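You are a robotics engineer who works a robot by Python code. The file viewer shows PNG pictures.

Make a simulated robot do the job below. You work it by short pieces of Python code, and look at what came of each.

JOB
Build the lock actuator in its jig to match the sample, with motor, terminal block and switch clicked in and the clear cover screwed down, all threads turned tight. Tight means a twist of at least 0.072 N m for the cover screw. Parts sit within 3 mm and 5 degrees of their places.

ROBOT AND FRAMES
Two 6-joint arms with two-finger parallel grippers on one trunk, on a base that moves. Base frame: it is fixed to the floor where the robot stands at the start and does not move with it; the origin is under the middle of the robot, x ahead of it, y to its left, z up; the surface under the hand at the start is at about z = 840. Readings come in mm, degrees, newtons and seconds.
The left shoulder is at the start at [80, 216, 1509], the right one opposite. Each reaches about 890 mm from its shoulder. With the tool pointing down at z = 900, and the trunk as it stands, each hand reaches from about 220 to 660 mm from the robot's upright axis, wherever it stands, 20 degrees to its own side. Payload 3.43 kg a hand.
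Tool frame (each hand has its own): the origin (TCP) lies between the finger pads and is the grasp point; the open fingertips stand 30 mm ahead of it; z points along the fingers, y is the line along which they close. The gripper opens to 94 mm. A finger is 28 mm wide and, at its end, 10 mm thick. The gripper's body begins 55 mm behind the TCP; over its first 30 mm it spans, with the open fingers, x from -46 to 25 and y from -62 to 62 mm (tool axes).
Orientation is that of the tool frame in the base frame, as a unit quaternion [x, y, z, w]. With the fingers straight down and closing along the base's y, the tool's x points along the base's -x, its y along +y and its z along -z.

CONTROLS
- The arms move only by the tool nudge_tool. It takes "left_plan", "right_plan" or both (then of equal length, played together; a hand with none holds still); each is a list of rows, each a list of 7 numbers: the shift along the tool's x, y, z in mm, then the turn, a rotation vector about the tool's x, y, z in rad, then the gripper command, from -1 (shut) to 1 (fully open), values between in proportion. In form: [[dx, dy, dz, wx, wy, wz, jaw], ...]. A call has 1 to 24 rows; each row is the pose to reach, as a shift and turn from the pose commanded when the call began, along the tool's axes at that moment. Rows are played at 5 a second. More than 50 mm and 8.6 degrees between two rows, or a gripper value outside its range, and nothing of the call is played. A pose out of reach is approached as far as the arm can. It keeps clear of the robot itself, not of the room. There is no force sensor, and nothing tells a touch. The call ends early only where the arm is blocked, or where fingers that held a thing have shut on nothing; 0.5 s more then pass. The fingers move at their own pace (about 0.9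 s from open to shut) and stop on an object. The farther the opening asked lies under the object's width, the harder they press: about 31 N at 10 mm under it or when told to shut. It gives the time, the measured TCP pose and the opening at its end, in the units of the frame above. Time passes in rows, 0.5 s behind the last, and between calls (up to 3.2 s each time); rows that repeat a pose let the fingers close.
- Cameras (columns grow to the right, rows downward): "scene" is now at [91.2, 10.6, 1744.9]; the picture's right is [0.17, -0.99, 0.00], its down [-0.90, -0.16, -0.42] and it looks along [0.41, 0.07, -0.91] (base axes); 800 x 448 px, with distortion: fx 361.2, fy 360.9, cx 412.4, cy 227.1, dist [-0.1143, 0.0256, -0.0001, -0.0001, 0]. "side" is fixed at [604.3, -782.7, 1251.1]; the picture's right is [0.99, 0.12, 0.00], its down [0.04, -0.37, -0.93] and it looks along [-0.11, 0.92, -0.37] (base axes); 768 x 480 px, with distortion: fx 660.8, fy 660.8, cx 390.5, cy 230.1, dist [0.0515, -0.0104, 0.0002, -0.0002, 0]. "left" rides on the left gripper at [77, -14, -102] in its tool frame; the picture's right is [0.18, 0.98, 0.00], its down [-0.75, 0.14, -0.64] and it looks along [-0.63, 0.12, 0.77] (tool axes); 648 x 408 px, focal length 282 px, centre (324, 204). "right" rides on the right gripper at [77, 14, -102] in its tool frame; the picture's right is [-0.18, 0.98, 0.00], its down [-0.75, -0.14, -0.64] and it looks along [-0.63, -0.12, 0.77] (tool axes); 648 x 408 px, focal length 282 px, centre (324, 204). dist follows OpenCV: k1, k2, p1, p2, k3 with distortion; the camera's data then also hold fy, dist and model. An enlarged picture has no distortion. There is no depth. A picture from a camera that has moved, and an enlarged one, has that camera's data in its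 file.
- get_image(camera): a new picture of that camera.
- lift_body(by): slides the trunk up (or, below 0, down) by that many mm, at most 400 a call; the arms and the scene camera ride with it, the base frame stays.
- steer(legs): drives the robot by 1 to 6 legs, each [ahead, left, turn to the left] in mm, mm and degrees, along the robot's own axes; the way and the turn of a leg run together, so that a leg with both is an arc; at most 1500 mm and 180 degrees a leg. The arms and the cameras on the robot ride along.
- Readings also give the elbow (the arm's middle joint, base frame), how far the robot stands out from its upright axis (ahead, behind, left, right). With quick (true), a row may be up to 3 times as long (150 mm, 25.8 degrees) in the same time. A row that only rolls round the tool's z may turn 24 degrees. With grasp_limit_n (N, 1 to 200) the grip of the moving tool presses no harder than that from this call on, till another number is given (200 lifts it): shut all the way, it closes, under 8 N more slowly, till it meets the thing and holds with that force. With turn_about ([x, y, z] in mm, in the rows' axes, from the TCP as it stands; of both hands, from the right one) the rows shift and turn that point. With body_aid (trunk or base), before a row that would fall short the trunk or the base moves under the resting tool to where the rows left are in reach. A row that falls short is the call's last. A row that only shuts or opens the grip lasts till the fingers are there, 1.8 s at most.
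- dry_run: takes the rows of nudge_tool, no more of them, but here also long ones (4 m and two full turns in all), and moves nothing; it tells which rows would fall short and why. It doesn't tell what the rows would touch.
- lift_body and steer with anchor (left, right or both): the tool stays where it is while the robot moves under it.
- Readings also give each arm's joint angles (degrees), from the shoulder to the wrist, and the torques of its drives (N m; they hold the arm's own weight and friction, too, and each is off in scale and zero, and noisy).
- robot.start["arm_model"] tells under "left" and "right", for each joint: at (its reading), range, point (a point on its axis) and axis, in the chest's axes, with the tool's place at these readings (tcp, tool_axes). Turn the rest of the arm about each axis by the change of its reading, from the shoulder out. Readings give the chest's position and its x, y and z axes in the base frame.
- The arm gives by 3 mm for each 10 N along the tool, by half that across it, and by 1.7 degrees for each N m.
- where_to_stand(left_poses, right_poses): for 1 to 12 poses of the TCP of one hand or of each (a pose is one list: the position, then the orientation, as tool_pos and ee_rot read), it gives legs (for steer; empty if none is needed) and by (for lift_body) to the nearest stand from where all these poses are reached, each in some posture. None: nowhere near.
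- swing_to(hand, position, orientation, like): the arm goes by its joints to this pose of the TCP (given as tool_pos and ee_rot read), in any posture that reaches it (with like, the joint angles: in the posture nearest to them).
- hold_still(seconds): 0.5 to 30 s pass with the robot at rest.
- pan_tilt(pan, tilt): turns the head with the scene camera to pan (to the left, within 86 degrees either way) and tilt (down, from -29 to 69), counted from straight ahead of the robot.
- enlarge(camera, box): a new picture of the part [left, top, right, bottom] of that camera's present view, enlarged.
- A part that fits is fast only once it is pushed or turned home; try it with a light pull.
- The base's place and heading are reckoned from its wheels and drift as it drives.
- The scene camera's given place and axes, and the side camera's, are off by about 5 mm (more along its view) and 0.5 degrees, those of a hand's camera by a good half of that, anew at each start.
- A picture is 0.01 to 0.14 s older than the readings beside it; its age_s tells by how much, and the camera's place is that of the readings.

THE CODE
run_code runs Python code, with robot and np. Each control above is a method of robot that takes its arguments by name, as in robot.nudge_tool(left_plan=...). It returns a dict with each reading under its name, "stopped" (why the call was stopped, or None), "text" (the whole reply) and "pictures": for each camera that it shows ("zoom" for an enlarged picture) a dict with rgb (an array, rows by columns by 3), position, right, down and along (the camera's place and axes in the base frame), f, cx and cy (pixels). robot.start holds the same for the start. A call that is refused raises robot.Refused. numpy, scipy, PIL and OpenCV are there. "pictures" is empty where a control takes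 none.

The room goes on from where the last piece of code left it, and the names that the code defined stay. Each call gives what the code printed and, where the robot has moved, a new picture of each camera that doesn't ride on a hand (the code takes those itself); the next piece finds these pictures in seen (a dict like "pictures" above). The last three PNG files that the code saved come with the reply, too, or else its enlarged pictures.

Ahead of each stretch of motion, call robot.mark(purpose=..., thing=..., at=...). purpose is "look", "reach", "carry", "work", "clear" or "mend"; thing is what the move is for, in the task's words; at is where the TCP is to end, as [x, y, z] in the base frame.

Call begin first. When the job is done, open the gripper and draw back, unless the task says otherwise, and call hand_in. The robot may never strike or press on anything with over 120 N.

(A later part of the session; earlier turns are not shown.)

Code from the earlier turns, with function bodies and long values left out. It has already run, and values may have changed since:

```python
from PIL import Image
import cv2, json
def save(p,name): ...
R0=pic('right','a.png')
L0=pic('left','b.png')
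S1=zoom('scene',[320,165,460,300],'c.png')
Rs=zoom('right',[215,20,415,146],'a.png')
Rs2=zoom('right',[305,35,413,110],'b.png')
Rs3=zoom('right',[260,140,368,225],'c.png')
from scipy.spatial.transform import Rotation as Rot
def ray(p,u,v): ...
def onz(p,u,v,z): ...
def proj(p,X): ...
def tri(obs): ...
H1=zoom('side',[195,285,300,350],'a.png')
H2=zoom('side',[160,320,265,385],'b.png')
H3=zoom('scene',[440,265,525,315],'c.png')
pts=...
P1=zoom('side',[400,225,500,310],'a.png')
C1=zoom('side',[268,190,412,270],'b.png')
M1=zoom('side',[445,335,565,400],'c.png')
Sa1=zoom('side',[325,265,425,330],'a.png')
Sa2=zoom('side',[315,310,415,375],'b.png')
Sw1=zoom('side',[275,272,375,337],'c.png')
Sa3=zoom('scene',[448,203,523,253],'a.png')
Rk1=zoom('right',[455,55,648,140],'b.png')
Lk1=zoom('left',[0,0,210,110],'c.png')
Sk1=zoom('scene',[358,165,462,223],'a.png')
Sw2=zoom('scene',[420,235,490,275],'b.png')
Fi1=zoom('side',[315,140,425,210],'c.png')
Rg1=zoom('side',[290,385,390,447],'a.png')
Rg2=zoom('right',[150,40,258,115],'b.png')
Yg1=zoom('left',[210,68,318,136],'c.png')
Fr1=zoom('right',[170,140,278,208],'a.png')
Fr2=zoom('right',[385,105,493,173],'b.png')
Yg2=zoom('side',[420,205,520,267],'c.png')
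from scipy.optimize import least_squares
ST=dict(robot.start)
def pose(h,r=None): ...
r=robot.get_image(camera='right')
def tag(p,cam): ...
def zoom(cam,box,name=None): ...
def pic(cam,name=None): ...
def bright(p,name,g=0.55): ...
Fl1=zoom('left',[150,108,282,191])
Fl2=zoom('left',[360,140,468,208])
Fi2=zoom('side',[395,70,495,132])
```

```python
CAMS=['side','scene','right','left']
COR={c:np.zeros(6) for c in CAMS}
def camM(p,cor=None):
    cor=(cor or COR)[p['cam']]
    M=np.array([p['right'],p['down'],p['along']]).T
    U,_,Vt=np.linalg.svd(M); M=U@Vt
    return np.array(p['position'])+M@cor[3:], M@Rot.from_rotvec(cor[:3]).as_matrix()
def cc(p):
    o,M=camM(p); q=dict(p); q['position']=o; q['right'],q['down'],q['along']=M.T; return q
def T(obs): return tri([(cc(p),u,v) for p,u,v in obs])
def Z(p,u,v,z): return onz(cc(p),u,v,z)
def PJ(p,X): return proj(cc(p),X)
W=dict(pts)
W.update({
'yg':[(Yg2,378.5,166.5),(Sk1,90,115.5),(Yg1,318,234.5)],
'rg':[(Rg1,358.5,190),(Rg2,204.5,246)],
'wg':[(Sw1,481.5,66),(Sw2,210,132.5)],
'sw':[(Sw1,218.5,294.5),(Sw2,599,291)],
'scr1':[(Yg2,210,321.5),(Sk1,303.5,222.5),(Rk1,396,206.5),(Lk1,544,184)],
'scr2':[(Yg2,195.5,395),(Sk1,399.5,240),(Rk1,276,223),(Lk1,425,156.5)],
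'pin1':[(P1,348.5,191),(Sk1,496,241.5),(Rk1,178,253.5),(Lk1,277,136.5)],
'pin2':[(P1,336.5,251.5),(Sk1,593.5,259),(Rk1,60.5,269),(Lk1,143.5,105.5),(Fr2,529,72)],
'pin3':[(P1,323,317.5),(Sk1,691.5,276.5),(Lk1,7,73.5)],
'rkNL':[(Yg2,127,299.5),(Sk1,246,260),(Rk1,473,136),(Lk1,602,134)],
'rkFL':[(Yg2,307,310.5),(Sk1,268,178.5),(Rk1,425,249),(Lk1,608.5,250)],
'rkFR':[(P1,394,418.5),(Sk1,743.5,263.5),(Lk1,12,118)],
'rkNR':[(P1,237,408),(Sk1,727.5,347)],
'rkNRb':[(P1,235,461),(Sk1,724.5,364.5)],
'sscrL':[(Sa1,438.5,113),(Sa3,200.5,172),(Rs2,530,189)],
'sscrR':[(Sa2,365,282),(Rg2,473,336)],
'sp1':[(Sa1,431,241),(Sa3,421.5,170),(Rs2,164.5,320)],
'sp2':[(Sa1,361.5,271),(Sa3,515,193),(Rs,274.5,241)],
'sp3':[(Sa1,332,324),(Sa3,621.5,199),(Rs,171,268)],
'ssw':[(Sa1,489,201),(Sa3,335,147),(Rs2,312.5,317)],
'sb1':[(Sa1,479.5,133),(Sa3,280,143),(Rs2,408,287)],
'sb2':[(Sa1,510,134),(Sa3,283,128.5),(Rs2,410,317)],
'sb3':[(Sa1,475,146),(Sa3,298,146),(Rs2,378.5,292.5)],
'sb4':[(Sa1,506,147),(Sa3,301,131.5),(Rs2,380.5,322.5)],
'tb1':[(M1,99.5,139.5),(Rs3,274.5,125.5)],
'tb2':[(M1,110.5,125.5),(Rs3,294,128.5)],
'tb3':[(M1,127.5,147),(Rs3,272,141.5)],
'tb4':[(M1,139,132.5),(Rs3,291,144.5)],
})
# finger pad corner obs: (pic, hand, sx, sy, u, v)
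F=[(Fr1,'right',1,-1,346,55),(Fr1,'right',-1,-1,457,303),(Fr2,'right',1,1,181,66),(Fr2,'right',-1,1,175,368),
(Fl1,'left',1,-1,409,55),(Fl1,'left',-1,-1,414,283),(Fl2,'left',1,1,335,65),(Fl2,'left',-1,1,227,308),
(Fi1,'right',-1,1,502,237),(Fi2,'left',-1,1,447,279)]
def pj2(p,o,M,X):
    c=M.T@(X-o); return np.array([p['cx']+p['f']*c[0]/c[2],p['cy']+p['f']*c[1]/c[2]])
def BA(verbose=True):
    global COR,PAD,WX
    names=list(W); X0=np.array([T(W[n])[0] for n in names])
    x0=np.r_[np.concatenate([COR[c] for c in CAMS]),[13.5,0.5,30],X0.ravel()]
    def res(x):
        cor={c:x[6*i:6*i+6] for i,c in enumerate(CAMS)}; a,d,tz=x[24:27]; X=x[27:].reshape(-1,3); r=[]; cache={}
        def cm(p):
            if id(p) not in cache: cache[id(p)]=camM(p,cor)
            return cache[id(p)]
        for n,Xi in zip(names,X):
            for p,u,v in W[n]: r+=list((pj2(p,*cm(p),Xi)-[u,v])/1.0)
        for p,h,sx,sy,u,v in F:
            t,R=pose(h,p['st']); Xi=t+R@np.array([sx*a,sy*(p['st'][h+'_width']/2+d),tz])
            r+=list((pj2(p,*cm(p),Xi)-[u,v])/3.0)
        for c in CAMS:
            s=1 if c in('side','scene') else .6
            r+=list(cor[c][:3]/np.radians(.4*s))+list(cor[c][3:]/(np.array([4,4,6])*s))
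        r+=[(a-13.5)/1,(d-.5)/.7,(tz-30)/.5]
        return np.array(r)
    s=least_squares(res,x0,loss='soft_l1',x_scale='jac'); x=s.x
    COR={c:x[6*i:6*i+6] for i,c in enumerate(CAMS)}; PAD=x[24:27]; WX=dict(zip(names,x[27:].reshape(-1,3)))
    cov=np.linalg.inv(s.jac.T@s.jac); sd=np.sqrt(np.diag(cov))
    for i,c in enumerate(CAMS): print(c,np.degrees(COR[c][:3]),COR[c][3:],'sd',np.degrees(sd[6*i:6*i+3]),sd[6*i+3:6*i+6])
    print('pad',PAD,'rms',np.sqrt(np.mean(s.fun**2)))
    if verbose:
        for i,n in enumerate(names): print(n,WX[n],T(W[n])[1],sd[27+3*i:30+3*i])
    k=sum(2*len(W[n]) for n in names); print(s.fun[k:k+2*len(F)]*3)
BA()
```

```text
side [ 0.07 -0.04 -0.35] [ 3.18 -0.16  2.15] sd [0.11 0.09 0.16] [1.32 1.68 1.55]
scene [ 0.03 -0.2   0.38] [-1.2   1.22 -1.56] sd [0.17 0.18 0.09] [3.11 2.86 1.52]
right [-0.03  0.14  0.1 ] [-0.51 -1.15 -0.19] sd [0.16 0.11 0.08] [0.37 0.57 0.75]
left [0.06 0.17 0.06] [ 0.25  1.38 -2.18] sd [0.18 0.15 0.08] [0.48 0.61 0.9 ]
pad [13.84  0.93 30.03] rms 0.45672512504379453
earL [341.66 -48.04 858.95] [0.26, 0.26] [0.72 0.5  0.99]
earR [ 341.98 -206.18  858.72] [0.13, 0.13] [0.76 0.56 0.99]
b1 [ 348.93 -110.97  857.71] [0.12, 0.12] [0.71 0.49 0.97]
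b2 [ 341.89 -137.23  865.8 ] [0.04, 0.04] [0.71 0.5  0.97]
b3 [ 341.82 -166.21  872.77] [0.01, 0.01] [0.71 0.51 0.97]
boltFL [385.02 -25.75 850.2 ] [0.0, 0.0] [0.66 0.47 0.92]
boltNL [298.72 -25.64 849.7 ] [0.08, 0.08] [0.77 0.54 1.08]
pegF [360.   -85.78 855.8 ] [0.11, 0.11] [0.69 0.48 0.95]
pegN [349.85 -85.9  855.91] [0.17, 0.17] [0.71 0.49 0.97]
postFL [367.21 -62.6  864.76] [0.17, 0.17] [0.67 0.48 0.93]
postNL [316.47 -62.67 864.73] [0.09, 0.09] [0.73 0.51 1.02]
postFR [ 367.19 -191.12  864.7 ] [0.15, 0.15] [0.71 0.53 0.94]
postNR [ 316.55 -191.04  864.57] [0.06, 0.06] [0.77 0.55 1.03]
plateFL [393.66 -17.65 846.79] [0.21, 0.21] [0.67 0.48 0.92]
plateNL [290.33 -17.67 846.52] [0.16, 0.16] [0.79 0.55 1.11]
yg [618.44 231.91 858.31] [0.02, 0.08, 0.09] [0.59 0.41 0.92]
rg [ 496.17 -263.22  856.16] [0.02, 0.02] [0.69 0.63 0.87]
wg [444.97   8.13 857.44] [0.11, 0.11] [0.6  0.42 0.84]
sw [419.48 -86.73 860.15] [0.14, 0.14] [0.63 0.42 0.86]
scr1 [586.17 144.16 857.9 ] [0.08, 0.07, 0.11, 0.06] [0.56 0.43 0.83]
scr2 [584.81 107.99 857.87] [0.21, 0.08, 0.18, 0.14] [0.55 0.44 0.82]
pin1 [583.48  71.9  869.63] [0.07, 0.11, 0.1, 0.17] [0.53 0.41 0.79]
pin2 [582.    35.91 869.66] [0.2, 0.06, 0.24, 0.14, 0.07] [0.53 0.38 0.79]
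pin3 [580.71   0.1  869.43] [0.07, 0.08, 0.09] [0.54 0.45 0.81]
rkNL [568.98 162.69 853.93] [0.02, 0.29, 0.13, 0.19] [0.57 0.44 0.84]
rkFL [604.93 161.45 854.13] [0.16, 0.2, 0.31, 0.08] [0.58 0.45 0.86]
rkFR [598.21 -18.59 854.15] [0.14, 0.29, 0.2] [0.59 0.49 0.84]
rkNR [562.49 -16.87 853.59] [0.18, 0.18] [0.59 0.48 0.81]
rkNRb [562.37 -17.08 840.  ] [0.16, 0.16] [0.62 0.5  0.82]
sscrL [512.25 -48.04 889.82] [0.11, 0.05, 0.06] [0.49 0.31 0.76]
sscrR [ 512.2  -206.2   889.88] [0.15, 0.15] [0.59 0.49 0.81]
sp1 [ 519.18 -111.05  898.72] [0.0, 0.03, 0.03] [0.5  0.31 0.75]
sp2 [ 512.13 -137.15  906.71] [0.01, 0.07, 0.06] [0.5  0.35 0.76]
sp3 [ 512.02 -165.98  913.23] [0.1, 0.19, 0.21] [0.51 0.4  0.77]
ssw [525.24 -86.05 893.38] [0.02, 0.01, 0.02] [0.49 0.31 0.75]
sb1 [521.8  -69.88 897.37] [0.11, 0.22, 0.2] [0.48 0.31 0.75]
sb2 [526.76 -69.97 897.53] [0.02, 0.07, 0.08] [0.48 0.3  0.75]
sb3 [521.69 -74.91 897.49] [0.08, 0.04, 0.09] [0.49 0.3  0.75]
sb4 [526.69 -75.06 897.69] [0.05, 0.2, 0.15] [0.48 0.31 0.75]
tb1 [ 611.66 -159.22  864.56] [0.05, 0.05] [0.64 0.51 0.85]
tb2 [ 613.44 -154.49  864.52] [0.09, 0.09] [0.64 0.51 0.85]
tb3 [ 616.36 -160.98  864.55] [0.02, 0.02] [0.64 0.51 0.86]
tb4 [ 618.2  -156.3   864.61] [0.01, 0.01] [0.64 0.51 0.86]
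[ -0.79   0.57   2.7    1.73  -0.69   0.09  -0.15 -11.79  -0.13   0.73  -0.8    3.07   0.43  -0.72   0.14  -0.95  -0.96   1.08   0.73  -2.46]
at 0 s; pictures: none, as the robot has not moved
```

```python
def show(n,o): 
    X,e=T(o); print(n,X,e); return X
# pocket outer top corners
show('pocket NL',[(H1,381,132),(H3,205,208)]);show('pocket FL',[(H1,506,139),(H3,214,135)]);show('pocket NR',[(H1,352,175),(H3,261,215)]);show('pocket FR',[(H1,479,184),(H3,269,143)])
show('pocket iNL',[(H1,402,139),(H3,213,196)]);show('pocket iFL',[(H1,481,143),(H3,217,149)]);show('pocket iNR',[(H1,379,175),(H3,257,202)]);show('pocket iFR',[(H1,458,180),(H3,264,155)])
show('seat NL',[(H1,229,149),(H3,210,301)]);show('seat FR',[(H1,303,212),(H3,291,243)])
show('rib back N',[(H1,250,124),(H3,202,288)]);show('rib back F',[(H1,327,127),(H3,207,238)])
show('rib side L',[(H1,351,135),(H3,215,226)]);show('rib side R',[(H1,309,194),(H3,287,235)])
show('rib front N',[(H1,178,199),(H3,296,314)]);show('rib front F',[(H1,207,201),(H3,298,293)])
show('wall FL outer',[(H1,558,108),(H3,195,106)]);show('wall FR',[(H2,545,293),(H3,673,181)]);show('wall NR',[(H2,147,266),(H3,662,388)])
print('switch')
for o in ([(Sw1,163,302),(Sw2,565,318)],[(Sw1,249,328),(Sw2,590,332)],[(Sw1,277,309),(Sw2,630,271)],[(Sw1,192,283),(Sw2,605,257)]): show('s',o)
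for uv in [(163,302),(249,328),(277,309),(192,283)]: print(Z(Sw1,*uv,858))
for uv in [(565,318),(590,332),(630,271),(605,257)]: print(Z(Sw2,*uv,858))
for uv in [(168,402),(255,428),(282,408)]: print('bot',Z(Sw1,*uv,840))
print('block')
for o in ([(M1,72,159),(Rs3,263,106)],[(M1,139,177),(Rs3,258,145)],[(M1,165,142),(Rs3,303,151)],[(M1,99,125),(Rs3,309,112)]): show('b',o)
show('bb',[(M1,67,266),(Rs3,268,66)])
Mo1=zoom('right',[290,180,345,224]); bright(Mo1,'a.png',.7)
Mo2=zoom('side',[498,350,562,390]); bright(Mo2,'b.png',.7)
H4=zoom('side',[212,296,276,326]); bright(H4,'c.png',.7)
```

```text
pocket NL [342.71 -64.42 855.82] [0.0, 0.0]
pocket FL [364.76 -64.54 856.01] [0.06, 0.06]
pocket NR [343.11 -80.57 856.24] [0.11, 0.11]
pocket FR [364.98 -80.61 856.01] [0.02, 0.02]
pocket iNL [346.83 -66.25 855.64] [0.18, 0.18]
pocket iFL [360.79 -65.9  855.7 ] [0.03, 0.03]
pocket iNR [347.07 -79.03 855.61] [0.06, 0.06]
pocket iFR [361.1  -79.58 855.97] [0.05, 0.05]
seat NL [316.9  -69.   853.11] [0.21, 0.21]
seat FR [337.32 -90.06 853.84] [0.2, 0.2]
rib back N [319.61 -65.93 856.43] [0.44, 0.44]
rib back F [333.73 -65.87 856.94] [0.0, 0.0]
rib side L [338.12 -67.62 856.46] [0.4, 0.4]
rib side R [338.39 -88.52 856.6 ] [0.13, 0.13]
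rib front N [316.7  -93.09 856.38] [0.53, 0.53]
rib front F [322.29 -93.23 856.65] [0.04, 0.04]
wall FL outer [371.87 -57.78 858.83] [0.3, 0.3]
wall FR [ 372.26 -196.27  858.97] [0.2, 0.2]
wall NR [ 311.97 -196.29  858.72] [0.18, 0.18]
switch
s [410.8  -80.91 856.04] [2.54, 2.54]
s [418.3  -84.69 850.29] [5.53, 5.53]
s [428.22 -92.46 860.1 ] [2.45, 2.45]
s [420.84 -88.61 865.77] [5.4, 5.4]
[409.92 -86.64 858.  ]
[426.02 -93.38 858.  ]
[429.09 -86.56 858.  ]
[413.07 -79.68 858.  ]
[412.56 -79.76 858.  ]
[410.11 -85.83 858.  ]
[426.61 -93.58 858.  ]
[429.11 -87.47 858.  ]
bot [410.26 -88.07 840.  ]
bot [426.54 -94.52 840.  ]
bot [429.45 -87.59 840.  ]
block
b [ 607.19 -161.33  861.68] [0.01, 0.01]
b [ 618.49 -165.44  861.7 ] [0.05, 0.05]
b [ 622.65 -154.16  861.74] [0.06, 0.06]
b [ 611.36 -150.04  861.59] [0.15, 0.15]
bb [ 607.38 -161.34  840.64] [0.17, 0.17]
at 0 s; pictures: a.png, b.png, c.png
```

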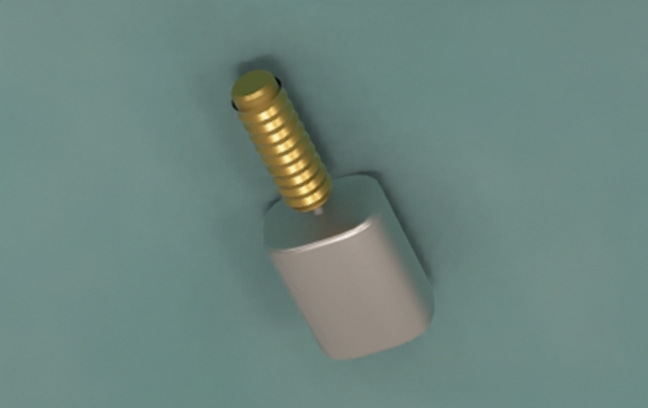

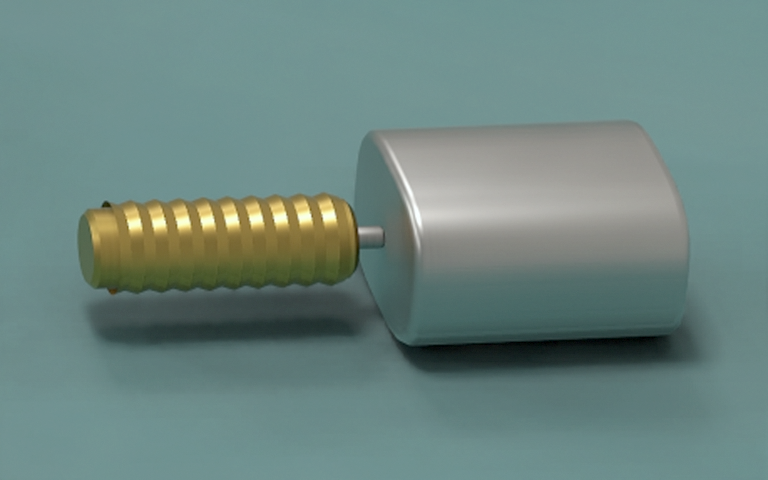

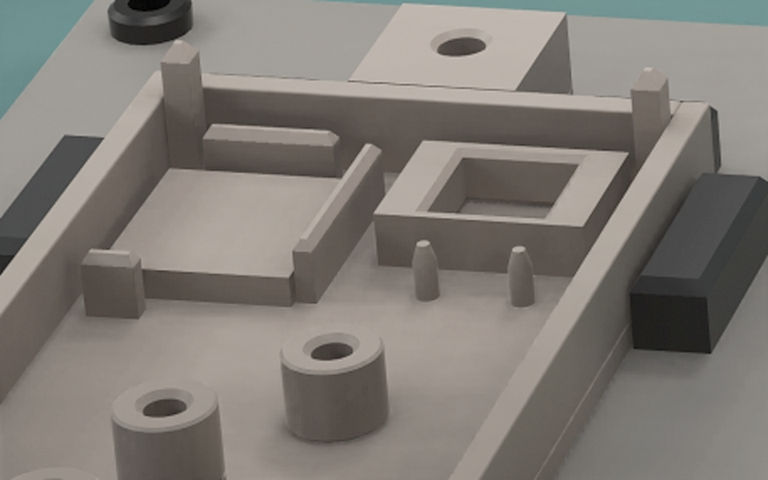

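```python
B1=zoom('side',[438,345,490,378]); bright(B1,'a.png',.45)
B2=zoom('right',[288,150,325,174]); bright(B2,'b.png',.45)
B3=zoom('right',[340,66,392,102]); 
a=B3['rgb'].astype(float); Image.fromarray(np.clip((a-40)*4,0,255).astype(np.uint8)).save('c.png')
```

```text
at 0 s; pictures: a.png, b.png, c.png
```

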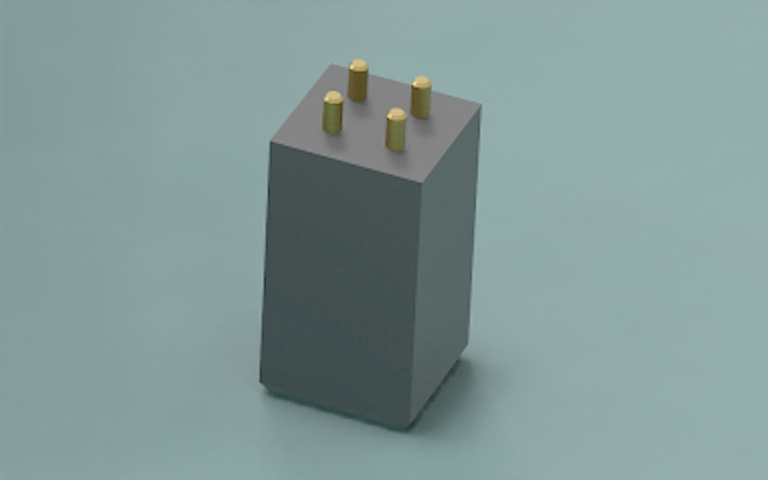

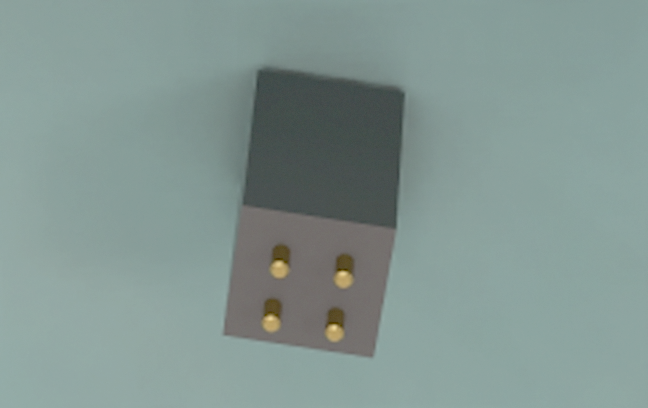

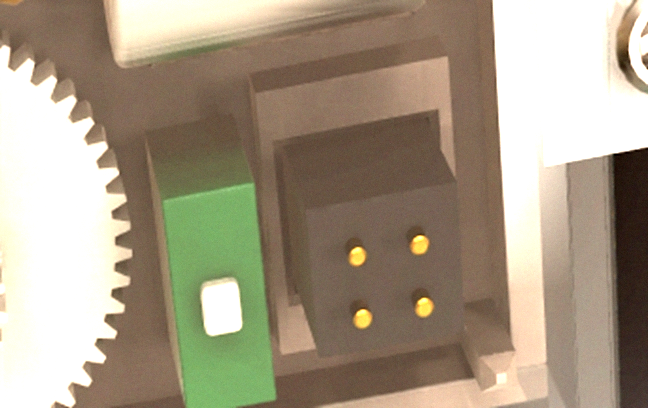

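```python
wt=show('worm tip',[(Mo2,88,249),(Mo1,255,82)])
sb=show('shaft base',[(Mo2,383,237),(Mo1,319,211)])
d=sb-wt; print(np.linalg.norm(d),np.degrees(np.arctan2(d[1],d[0])))
def draw(p,lines,name,g=.7,col=(255,0,0),img=None):
    im=(255*(p['rgb']/255.)**g).astype(np.uint8).copy() if img is None else img
    for L in lines:
        uv=PJ(p,np.array(L,float))
        if len(uv)==1: cv2.circle(im,tuple(np.round(uv[0]*16).astype(int)),32,col,1,cv2.LINE_AA,4)
        else: cv2.polylines(im,[np.round(uv*16).astype(np.int32)],False,col,1,cv2.LINE_AA,4)
    if name: Image.fromarray(im).save(name)
    return im
def Rz(a): return Rot.from_euler('z',a,degrees=True).as_matrix()
def motor_lines(c,yaw,L=24,Wd=20,Hh=20,n=3.2):
    # c body centre; +x local points away from worm
    th=np.linspace(0,2*np.pi,80); y=Wd/2*np.sign(np.cos(th))*abs(np.cos(th))**(2/n); z=Hh/2*np.sign(np.sin(th))*abs(np.sin(th))**(2/n)
    ls=[np.c_[np.full(80,s*L/2),y,z] for s in(-1,1)]+[np.array([[-L/2-26,0,0],[L/2,0,0]])]
    return [l@Rz(yaw).T+c for l in ls]
yawm=np.degrees(np.arctan2(d[1],d[0])); mc=sb+Rz(yawm)@[12,0,0]; print(mc)
draw(Mo1,motor_lines(mc,yawm),'a.png');draw(Mo2,motor_lines(mc,yawm),'b.png')
draw(Rs2,motor_lines(np.array([327+170.3,-79.5,863.3+23.5]),90),'c.png')
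show('tabN',[(C1,76,218),(S1,249,397)]);show('tabF',[(C1,570,245),(S1,300,216)])
show('sd tip',[(C1,44,312),(S1,353,398)]);show('sd neck',[(C1,380,317),(S1,383,275)]);show('sd hole',[(C1,682,275),(S1,410,170)])
```

```text
worm tip [ 660.41 -162.48  846.91] [0.04, 0.04]
shaft base [ 686.71 -157.96  847.37] [0.01, 0.01]
26.695324249931808 9.748790757501478
[ 698.54 -155.93  847.37]
tabN [305.63 232.4  843.14] [0.36, 0.36]
tabF [463.71 228.46 843.64] [0.02, 0.02]
sd tip [318.05 151.81 845.12] [0.13, 0.13]
sd neck [419.98 148.11 850.94] [0.63, 0.63]
sd hole [507.99 141.84 871.01] [0.14, 0.14]
at 0 s; pictures: a.png, b.png, c.png
```

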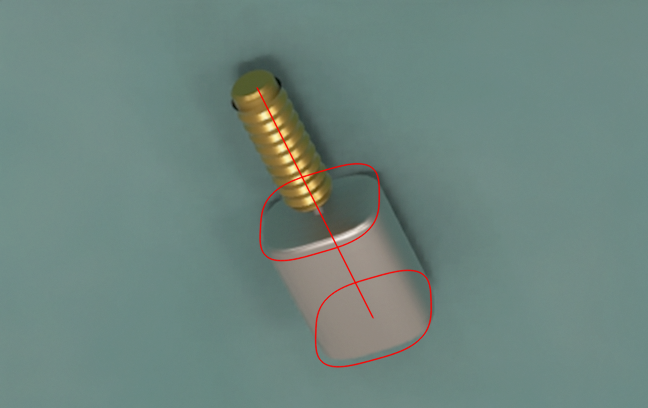

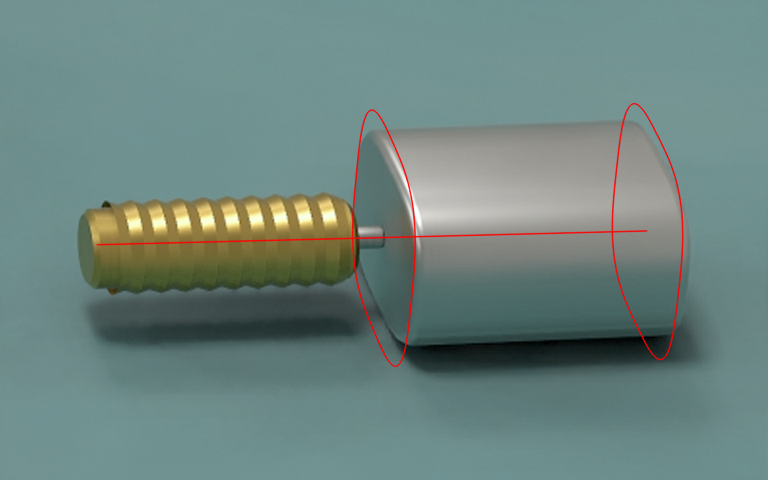

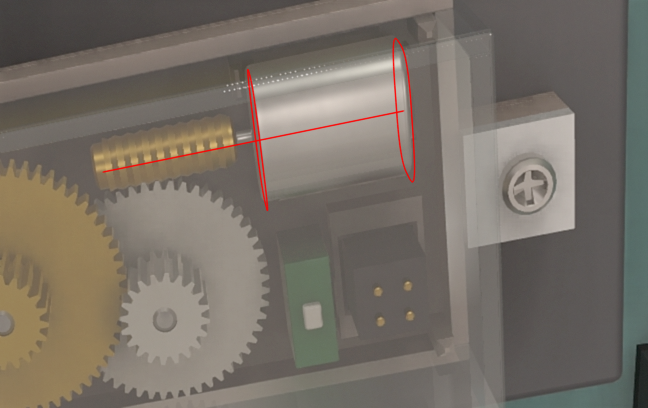

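```python
mc=sb+Rz(yawm)@[12.5,0,0]; mc[2]=847.5; print(mc)
kw=dict(L=25,Wd=20,Hh=15.4,n=3.0)
a=draw(Mo1,motor_lines(mc,yawm,**kw),None);b=draw(Mo2,motor_lines(mc,yawm,**kw),None)
def mont(ims,name,ax=1):
    if ax==1:
        h=max(i.shape[0] for i in ims); ims=[np.pad(i,((0,h-i.shape[0]),(0,0),(0,0))) for i in ims]
    else:
        w=max(i.shape[1] for i in ims); ims=[np.pad(i,((0,0),(0,w-i.shape[1]),(0,0))) for i in ims]
    Image.fromarray(np.concatenate(ims,ax)).save(name)
mont([a,b],'a.png')
sm=np.array([326.9+170.3,-79.6,861.2+23.5])
draw(Rs2,motor_lines(sm,90,**kw),'b.png')
mont([draw(Sa1,motor_lines(sm,90,**kw),None),draw(Sa3,motor_lines(sm,90,**kw),None)],'c.png')
print(Z(Sa2,291,362,882.3),Z(Sa2,423,370,882.3),Z(Sa2,290,335,886.3),Z(Sa2,423,344,886.3),Z(Sa2,293,437,870),Z(Sa2,423,445,870))
print(Z(H2,235,344,858.8),Z(H2,358,351,858.8),Z(H2,244,415,846.5),Z(H2,364,423,846.5))
```

```text
[ 699.03 -155.85  847.5 ]
[ 503.51 -215.5   882.3 ] [ 521.65 -215.18  882.3 ] [ 503.36 -215.07  886.3 ] [ 521.65 -215.    886.3 ] [ 503.52 -215.06  870.  ] [ 521.51 -214.73  870.  ]
[ 332.93 -214.21  858.8 ] [ 350.96 -213.71  858.8 ] [ 332.73 -213.72  846.5 ] [ 350.54 -213.47  846.5 ]
at 0 s; pictures: a.png, b.png, c.png
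```

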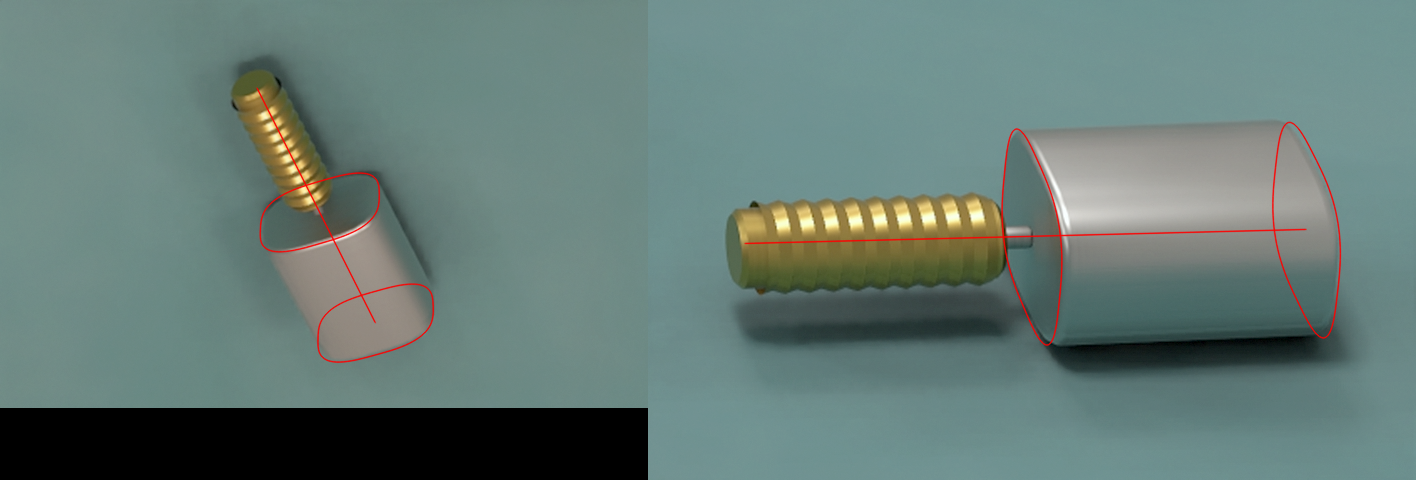

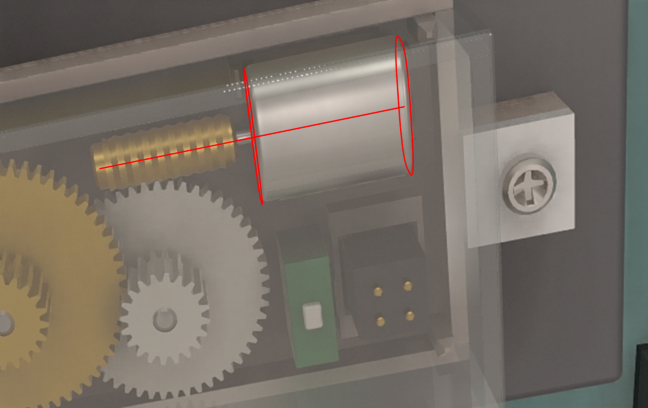

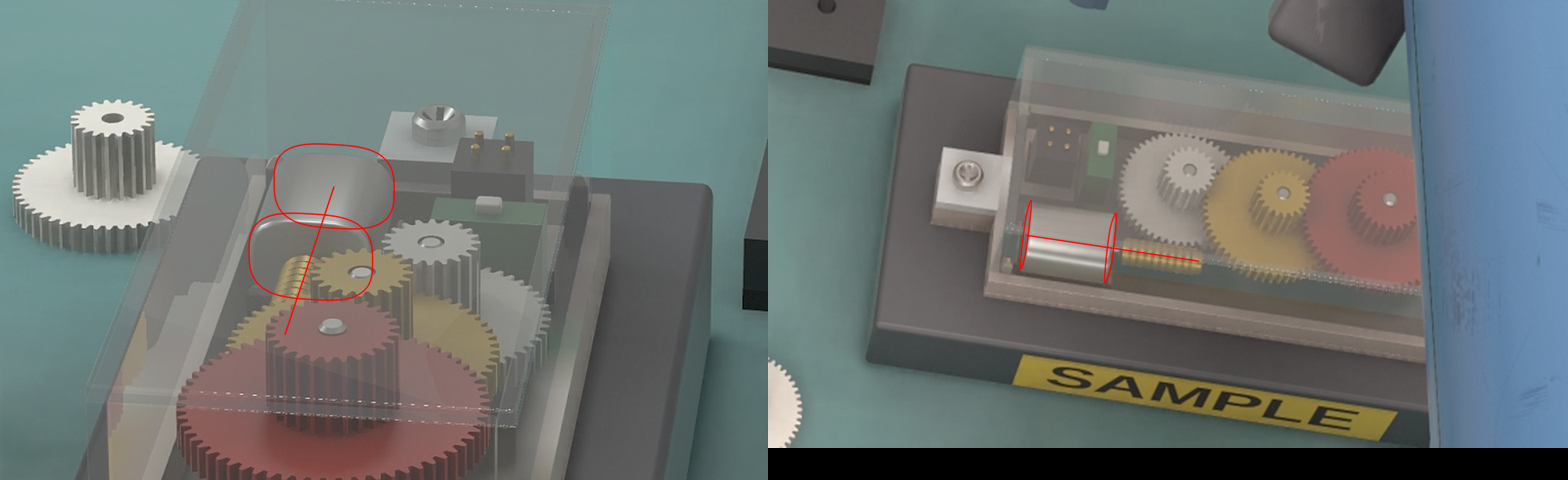

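```python
from scipy.spatial.transform import Slerp
from scipy.interpolate import PchipInterpolator
D0=np.diag([-1.,1,-1])
def RD(yaw): return Rz(yaw)@D0
CMD={'right':[np.array(ST['right_tool_pos'],float),D0.copy(),94.],'left':[np.array(ST['left_tool_pos'],float),D0.copy(),94.]}
def jaw(w): return float(np.clip(2*w/94-1,-1,1))
def ang(Ra,Rb): return np.degrees(np.linalg.norm(Rot.from_matrix(Ra.T@Rb).as_rotvec()))
def path(h,wps,step=42,astep=7.8,n=None,blend=25,start=None):
    """wps: list of (pos,R or None,width or None); rounded corners, eased ends -> list of absolute poses"""
    P=[start or CMD[h]]
    for p,R,w in wps: P.append([np.array(p,float),P[-1][1] if R is None else R,P[-1][2] if w is None else w])
    L=[max(np.linalg.norm(b[0]-a[0])/step,ang(a[1],b[1])/astep,1e-3) for a,b in zip(P,P[1:])]
    s=np.r_[0,np.cumsum(L)]; sl=Slerp(s,Rot.from_matrix([p[1] for p in P])); X=np.array([p[0] for p in P])
    lin=lambda u: np.array([np.interp(u,s,X[:,k]) for k in range(3)])
    def pos(u):
        for i in range(1,len(P)-1):
            b=min(blend/step,L[i-1]/2,L[i]/2)
            if abs(u-s[i])<b:
                t=(u-s[i]+b)/(2*b); return (1-t)**2*lin(s[i]-b)+2*t*(1-t)*X[i]+t*t*lin(s[i]+b)
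        return lin(u)
    N=n or max(1,int(np.ceil(s[-1]+(1.0 if s[-1]>0.6 else 0))))
    v=np.ones(N)
    if N>2: v[0]=.55; v[-1]=.45
    us=np.minimum(np.cumsum(v)/v.sum()*s[-1],s[-1])
    return [[pos(u),sl(u).as_matrix(),float(np.interp(u,s,[p[2] for p in P]))] for u in us]
def rows(h,poses):
    p0,R0_,_=CMD[h]
    return [[float(x) for x in np.r_[R0_.T@(p-p0),Rot.from_matrix(R0_.T@R).as_rotvec(),jaw(w)]] for p,R,w in poses]
LOG=[]
def upd(r):
    for k,v in r.items():
        if k not in('pictures',): ST[k]=v
def rep(h):
    t,R=pose(h); e=np.degrees(Rot.from_matrix(R@CMD[h][1].T).as_rotvec())
    print(h,'t',ST['t'],'pos',t,'err',t-CMD[h][0],'rot err',e,'w',ST[h+'_width'],'tq',ST[h+'_joint torques'])
def play(plans,quiet=False,**kw):
    N=len(next(iter(plans.values())))
    for i in range(0,N,24):
        a={h+'_plan':rows(h,ps[i:i+24]) for h,ps in plans.items()}
        r=robot.nudge_tool(**a,**kw); upd(r)
        for h,ps in plans.items(): CMD[h]=[np.array(x) if k<2 else x for k,x in enumerate(ps[i:i+24][-1])]
        LOG.append(({h:list(CMD[h]) for h in CMD},{k:v for k,v in r.items() if k!='pictures'}))
        if r['stopped']: print('STOPPED',r['text']); raise RuntimeError('stopped')
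    if not quiet:
        for h in plans: rep(h)
    return r
def go(h,wps,step=42,astep=7.8,n=None,blend=25,**kw): return play({h:path(h,wps,step,astep,n,blend)},**kw)
def dry(h,poses): print(robot.dry_run(**{h+'_plan':rows(h,poses)})['text'])
sd0=tag(robot.start['pictures']['side'],'side'); print(Z(sd0,603,350,840),Z(sd0,640,470,840))
gm=mc-Rz(yawm)@[2,0,0]; print(gm)
ps=path('right',[([gm[0]-12,gm[1],965],RD(yawm),36),([gm[0],gm[1],900],None,None)])
print(len(ps)); dry('right',ps)
dry('right',[[np.array([gm[0],gm[1],876]),RD(yawm),36],[np.array([500,-120,1000]),RD(50),36],[np.array([327,-81,890]),RD(90),36],[np.array([354,-66,895]),RD(0),36],[np.array([354,-66,895]),RD(-90),36]])
```

```text
[774.7  -94.36 840.  ] [ 771.28 -290.69  840.  ]
[ 697.06 -156.18  847.5 ]
8
right hand would fall short: row 6, 7, 8 (row 6: the arm is stretched; short by 17.0 mm and 1.0 degrees; the last pose is in reach with the trunk moved by -150.0 mm; with body_aid the robot looks for a place from which the rows are in reach)
right hand would fall short: row 1, 2 (row 1: the arm is stretched; short by 75.0 mm and 3.0 degrees; another posture of the arm reaches the last pose; with body_aid the robot looks for a place from which the rows are in reach)
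at 0 s; pictures: scene, side
```

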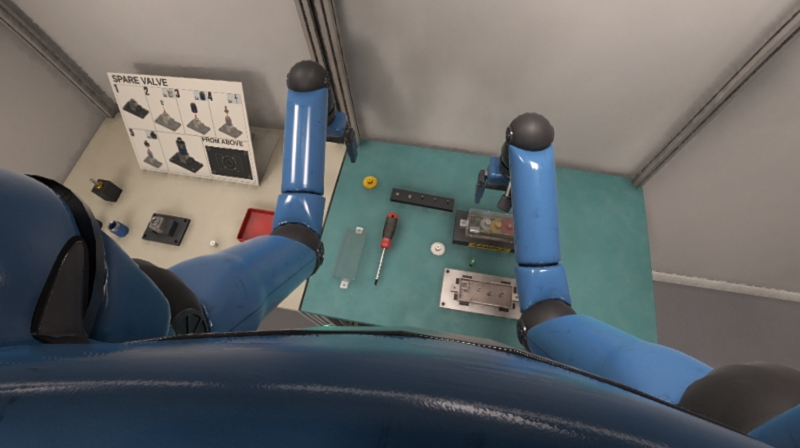

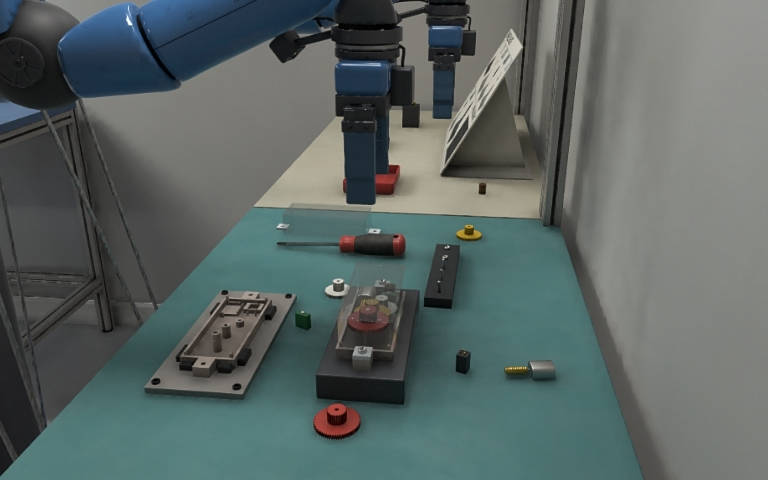

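```python
AM=robot.start['arm_model']; IDX=[0,1,3,4,5,6]
def fk(h,q,full=False):
    m=AM[h]; R=np.eye(3); t=np.zeros(3); ax=[];pt=[]
    for i in range(7):
        a=np.array(m['axis'][i]); p=np.array(m['point'][i]); ax.append(R@a); pt.append(R@p+t)
        if not a.any(): continue
        Ri=Rot.from_rotvec(a/np.linalg.norm(a)*np.radians(q[i]-m['at'][i])).as_matrix()
        t=R@(p-Ri@p)+t; R=R@Ri
    X=R@np.array(m['tcp'])+t; RR=R@np.array(m['tool_axes']).T
    return (X,RR,np.array(ax),np.array(pt)) if full else (X,RR)
def ik(h,p,R,cz,q0=None):
    q0=np.array(ST[h+'_joint angles'] if q0 is None else q0,float); c=np.array([0.5,0,cz])
    def f(x):
        q=np.zeros(7); q[IDX]=x; X,RR=fk(h,q); return np.r_[X+c-p,200*Rot.from_matrix(RR@R.T).as_rotvec()]
    s=least_squares(f,q0[IDX]); q=np.zeros(7); q[IDX]=s.x; return q,round(float(np.linalg.norm(s.fun)),1)
for cz in (1349,1329): print(cz,ik('right',[697,-156,876],RD(10),cz),ik('right',[506,-115,1062-(1509-cz)],RD(0),cz))
for cz in (1439,1419):
    print(cz)
    for h,p,y in [('right',[615,-158,885],-110),('right',[615,-158,885],-20),('right',[327,-81,930],90),('right',[342,-166,950],0),('right',[583,72,890],0),('right',[581,0,890],0),('left',[581,0,890],0),('left',[618,232,878],0),('left',[342,-137,905],0),('left',[342,-127,950],-90)]:
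        print(h,p,y,*ik(h,np.array(p),RD(y),cz))
```

```text
1349 (array([ -5.52,  52.21,   0.  ,  30.76,   0.  , -82.98,  -4.47]), 0.0) (array([ -13.3 ,   15.56,    0.  ,   98.73,    0.  , -114.3 ,   13.3 ]), 0.0)
1329 (array([ -5.52,  50.58,   0.  ,  37.64,   0.  , -88.23,  -4.47]), 0.0) (array([ -13.3 ,   15.56,    0.  ,   98.73,    0.  , -114.3 ,   13.3 ]), 0.0)
1439
right [615, -158, 885] -110 [ -6.15  32.17   0.    53.25   0.   -85.42 116.15] 0.0
right [615, -158, 885] -20 [ -6.15  32.18   0.    53.23   0.   -85.41  26.15] 0.0
right [327, -81, 930] 90 [ -28.63  -11.05    0.    118.26    0.01 -107.21  -61.37] 0.0
right [342, -166, 950] 0 [ -10.74  -12.72    0.    123.39    0.   -110.68   10.74] 0.0
right [583, 72, 890] 0 [-29.77  44.23   0.    32.2    0.01 -76.44  29.77] 0.0
right [581, 0, 890] 0 [-23.3   33.71   0.    51.49   0.01 -85.21  23.3 ] 0.0
left [581, 0, 890] 0 [-23.3   33.71   0.    51.51   0.01 -85.23  23.3 ] 0.0
left [618, 232, 878] 0 [  1.74  32.57   0.    51.28   0.01 -83.86  -1.74] 0.0
left [342, -137, 905] 0 [-53.41  13.38   0.    85.92   0.02 -99.31  53.41] 0.0
left [342, -127, 950] -90 [ -52.62   12.95    0.     94.65    0.02 -107.6   -37.37] 0.0
1419
right [615, -158, 885] -110 [ -6.15  31.44   0.    58.13   0.   -89.57 116.15] 0.0
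right [615, -158, 885] -20 [ -6.15  31.45   0.    58.11   0.   -89.56  26.15] 0.0
right [327, -81, 930] 90 [ -28.63  -10.35    0.    121.29    0.01 -110.95  -61.37] 0.0
right [342, -166, 950] 0 [ -10.74  -11.79    0.    126.31    0.   -114.53   10.74] 0.0
right [583, 72, 890] 0 [-29.77  41.91   0.    40.37   0.01 -82.28  29.77] 0.0
right [581, 0, 890] 0 [-23.3   32.94   0.    56.46   0.01 -89.41  23.3 ] 0.0
left [581, 0, 890] 0 [-23.3   32.94   0.    56.47   0.01 -89.42  23.3 ] 0.0
left [618, 232, 878] 0 [  1.74  31.69   0.    56.43   0.01 -88.14  -1.74] 0.0
left [342, -137, 905] 0 [ -53.41   13.63    0.     89.17    0.02 -102.81   53.41] 0.0
left [342, -127, 950] -90 [ -52.62   13.64    0.     97.36    0.02 -111.01  -37.37] 0.0
at 0 s; pictures: none, as the robot has not moved
```

```python
robot.mark(purpose='reach',thing='motor',at=[697,-156,877])
go('right',[([gm[0],gm[1],1056],RD(yawm),36)])
def lift(by,**kw):
    r=robot.lift_body(by=by,**kw); upd(r); print(r['text'])
    for h in CMD:
        if kw.get('anchor') not in (h,'both'): CMD[h][0]=CMD[h][0]+[0,0,by]
    rep('right'); rep('left')
lift(-160)
def around(cam,X,w,name=None,g=.7):
    p=pic(cam); u,v=PJ(p,X); H,Wd=p['rgb'].shape[:2]; hh=w*H/Wd
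    u=np.clip(u,w/2,Wd-w/2); v=np.clip(v,hh/2,H-hh/2)
    z=zoom(cam,[u-w/2,v-hh/2,u+w/2,v+hh/2])
    if name: bright(z,name,g)
    return z
def finger_lines(h,tp=None,w=None):
    t,R=tp or pose(h); w=(ST[h+'_width'] if w is None else w)/2; ls=[]
    for s in(-1,1):
        ls.append(np.array([[14,s*w,15],[14,s*w,30],[-14,s*w,30],[-14,s*w,15]]))
        ls.append(np.array([[14,s*w,30],[14,s*(w+10),30],[-14,s*(w+10),30],[-14,s*w,30]]))
    return [l@R.T+t for l in ls]
A=around('right',mc+[0,0,8],130); B=around('side',mc+[-5,0,14],128)
draw(A,motor_lines(mc,yawm,**kw)+finger_lines('right'),'a.png');draw(B,motor_lines(mc,yawm,**kw)+finger_lines('right'),'b.png');
```

```text
right t 1.7 pos [ 696.9 -157.4 1055.8] err [-0.16 -1.22 -0.2 ] rot err [-0.11 -0.01 -0.35] w 35.9 tq [0.48, 18.8, -0.78, 9.69, 0.04, 0.06, 0.14]
t: 4.3
left_tool_pos: [567.7, 290.4, 903.5]
left_ee_rot: [0.0, 1.0, -0.001, 0.0]
left_width: 93.9
left_joint angles: [8.7, 24.3, 0.0, 85.7, 0.0, -110.0, -8.7]
left_joint torques: [-0.13, 13.88, -0.2, 7.29, 0.17, -0.01, -0.05]
left_elbow: [260.4, 243.1, 1032.6]
right_tool_pos: [695.5, -156.0, 895.6]
right_ee_rot: [-0.082, 0.997, -0.001, 0.001]
right_width: 35.9
right_joint angles: [-5.6, 50.0, 0.0, 39.0, -0.2, -88.8, -3.9]
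right_joint torques: [1.44, 18.5, -0.62, 9.55, 0.14, 0.04, 0.11]
right_elbow: [381.8, -185.3, 1143.2]
trunk travel left (down, up): [-680.0, 160.0]
robot x, y, heading: [1.5, 3.5, -0.1]
stands out: [743.0, 332.0, 352.0, 304.0]
chest position: [0.7, 0.5, 1350.0]
chest axes: [[1.0, 0.0, 0.0001], [0.0, 1.0, 0.0], [-0.0001, 0.0, 1.0]]
head pan, tilt: [9.9, 65.3]
right t 4.3 pos [ 695.5 -156.   895.6] err [-1.56  0.18 -0.4 ] rot err [-0.1  -0.12 -0.35] w 35.9 tq [1.44, 18.5, -0.62, 9.55, 0.14, 0.04, 0.11]
left t 4.3 pos [567.7 290.4 903.5] err [-0.6 -0.3  0.1] rot err [-0.11  0.    0.  ] w 93.9 tq [-0.13, 13.88, -0.2, 7.29, 0.17, -0.01, -0.05]
at 4 s; pictures: scene, side, a.png, b.png
```

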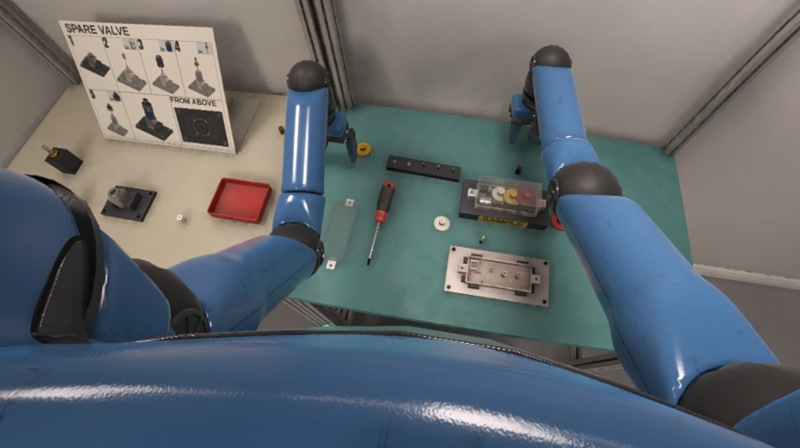

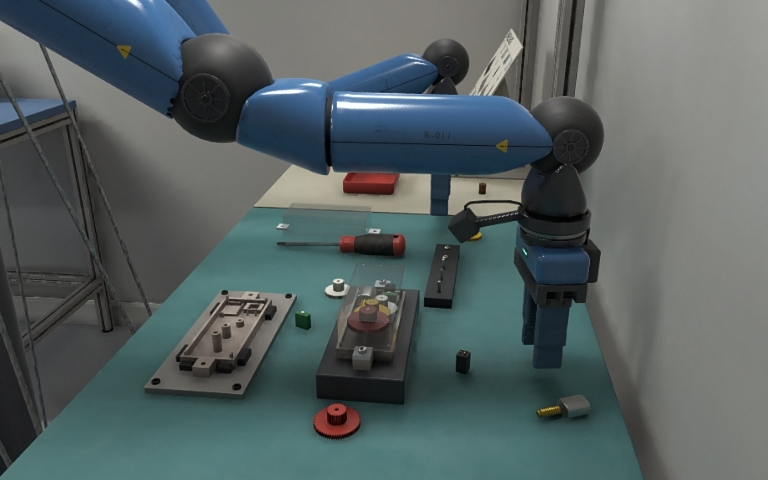

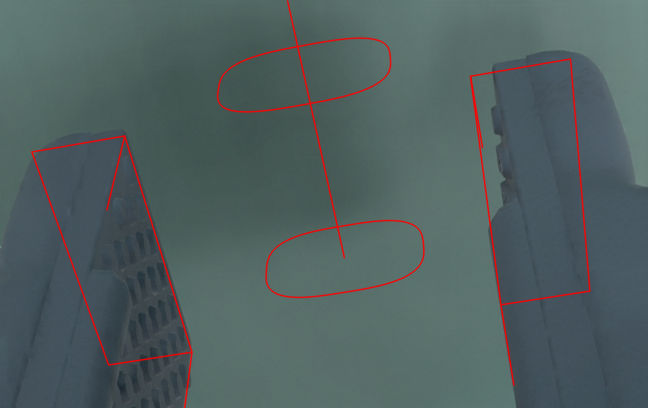

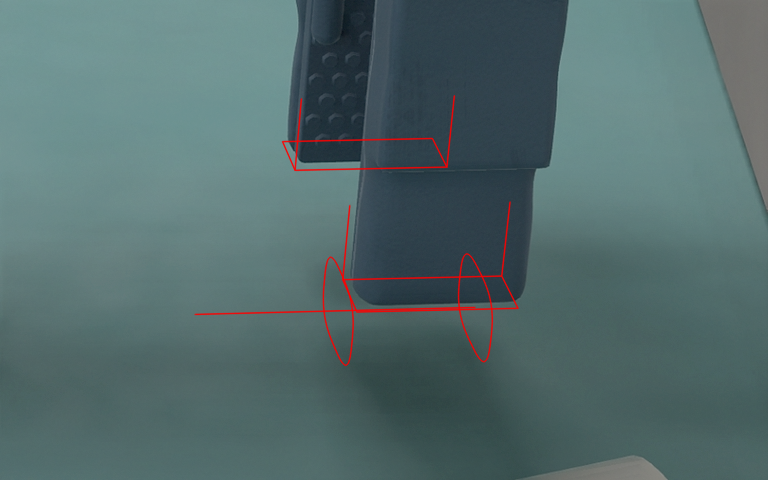

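```python
t,R=pose('right'); print(R.T@(A['position']-t), R.T@A['right']*100,R.T@A['down']*100,R.T@A['along']*100)
t0,R00=pose('right',R0['st']); print(R00.T@(R0['position']-t0), R00.T@R0['right']*100,R00.T@R0['down']*100,R00.T@R0['along']*100)
r=robot.get_image(camera='right'); print(r['text'],r['taken'],r['pictures']['right']['position'],A['position'])
Mo3=zoom('side',[530,385,600,429]); bright(Mo3,'a.png',.7)
A2=pic('right','b.png')
Sc2=zoom('scene',[420,140,600,310],'c.png')
```

```text
[  76.36   16.21 -102.77] [-18.24  98.32   0.06] [-75.33 -13.93 -64.26] [-63.18 -11.77  76.62]
[  75.07   14.95 -101.8 ] [-18.62  98.25  -0.03] [-75.27 -14.28 -64.27] [-63.15 -11.94  76.61]
taken  [ 617.3 -152.3  998.2] [ 617.3 -152.3  998.2]
at 4 s; pictures: a.png, b.png, c.png
```

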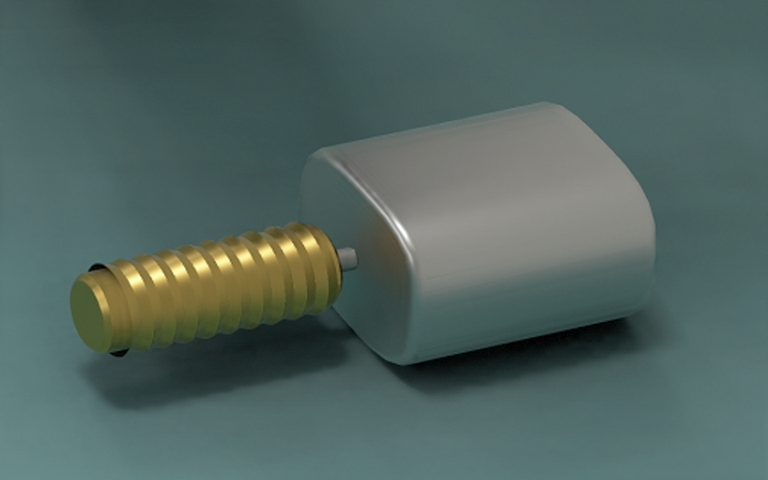

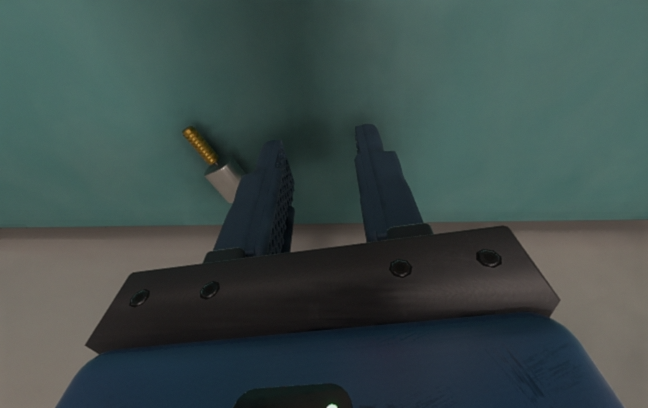

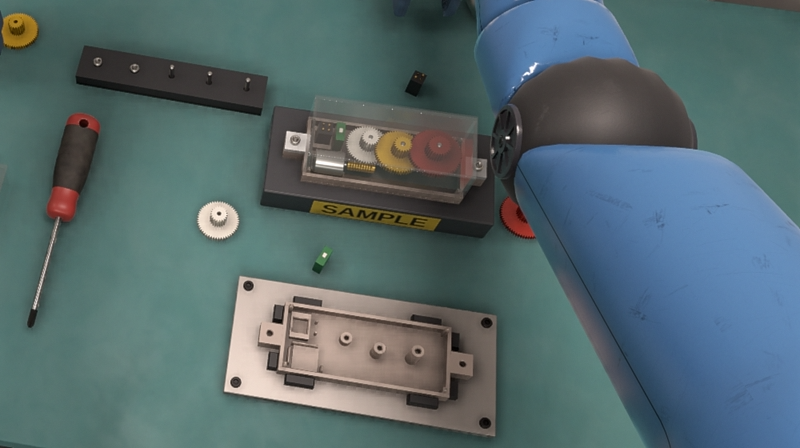

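```python
HC={}
for p,h in((R0,'right'),(L0,'left')):
    t,R=pose(h,p['st']); o,M=camM(p); HC[h]=(R.T@(o-t),R.T@M); print(h,HC[h][0])
def campose_tool(p):
    o,M=camM(p); oc,Mc=HC[p['cam']]; R=M@Mc.T; return o-R@oc,R
def fix(p,tp):
    """copy of hand picture whose corrected camera follows tool pose tp"""
    t,R=tp; oc,Mc=HC[p['cam']]; cor=COR[p['cam']]
    M=R@Mc@Rot.from_rotvec(cor[:3]).as_matrix().T
    q=dict(p); q['position']=t+R@oc-M@cor[3:]; q['right'],q['down'],q['along']=M.T; return q
def fkpose(h,st=None):
    st=st or ST; X,R=fk(h,st[h+'_joint angles']); C=np.array(st['chest axes']).T; return np.array(st['chest position'])+C@X,C@R
def allposes(h,p):
    for n,(t,R) in (('cmd',CMD[h][:2]),('read',pose(h)),('cam',campose_tool(p)),('fk',fkpose(h))):
        print(' ',n,t,np.degrees(Rot.from_matrix(R@CMD[h][1].T).as_rotvec()))
allposes('right',A)
print(Z(Mo3,90,314,846.95),Z(Mo3,354,257,847.4))
Mo4=zoom('right',[165,118,273,186]); bright(Mo4,'a.png',.7)
H5=zoom('scene',[440,240,556,310],'b.png')
draw(H5,[[WX[k]] for k in pts],'b.png',1);
```

```text
right [  76.15   14.64 -101.21]
left [  78.58  -14.82 -104.23]
  cmd [ 697.06 -156.18  896.  ] [0. 0. 0.]
  read [ 695.5 -156.   895.6] [-0.1  -0.12 -0.35]
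  cam [ 694.03 -154.77  896.57] [-0.16 -0.12 -0.13]
  fk [ 696.52 -155.47  898.29] [-0.18 -0.23 -0.24]
[ 688.49 -232.69  846.95] [ 712.8  -221.94  847.4 ]
at 4 s; pictures: a.png, b.png
```

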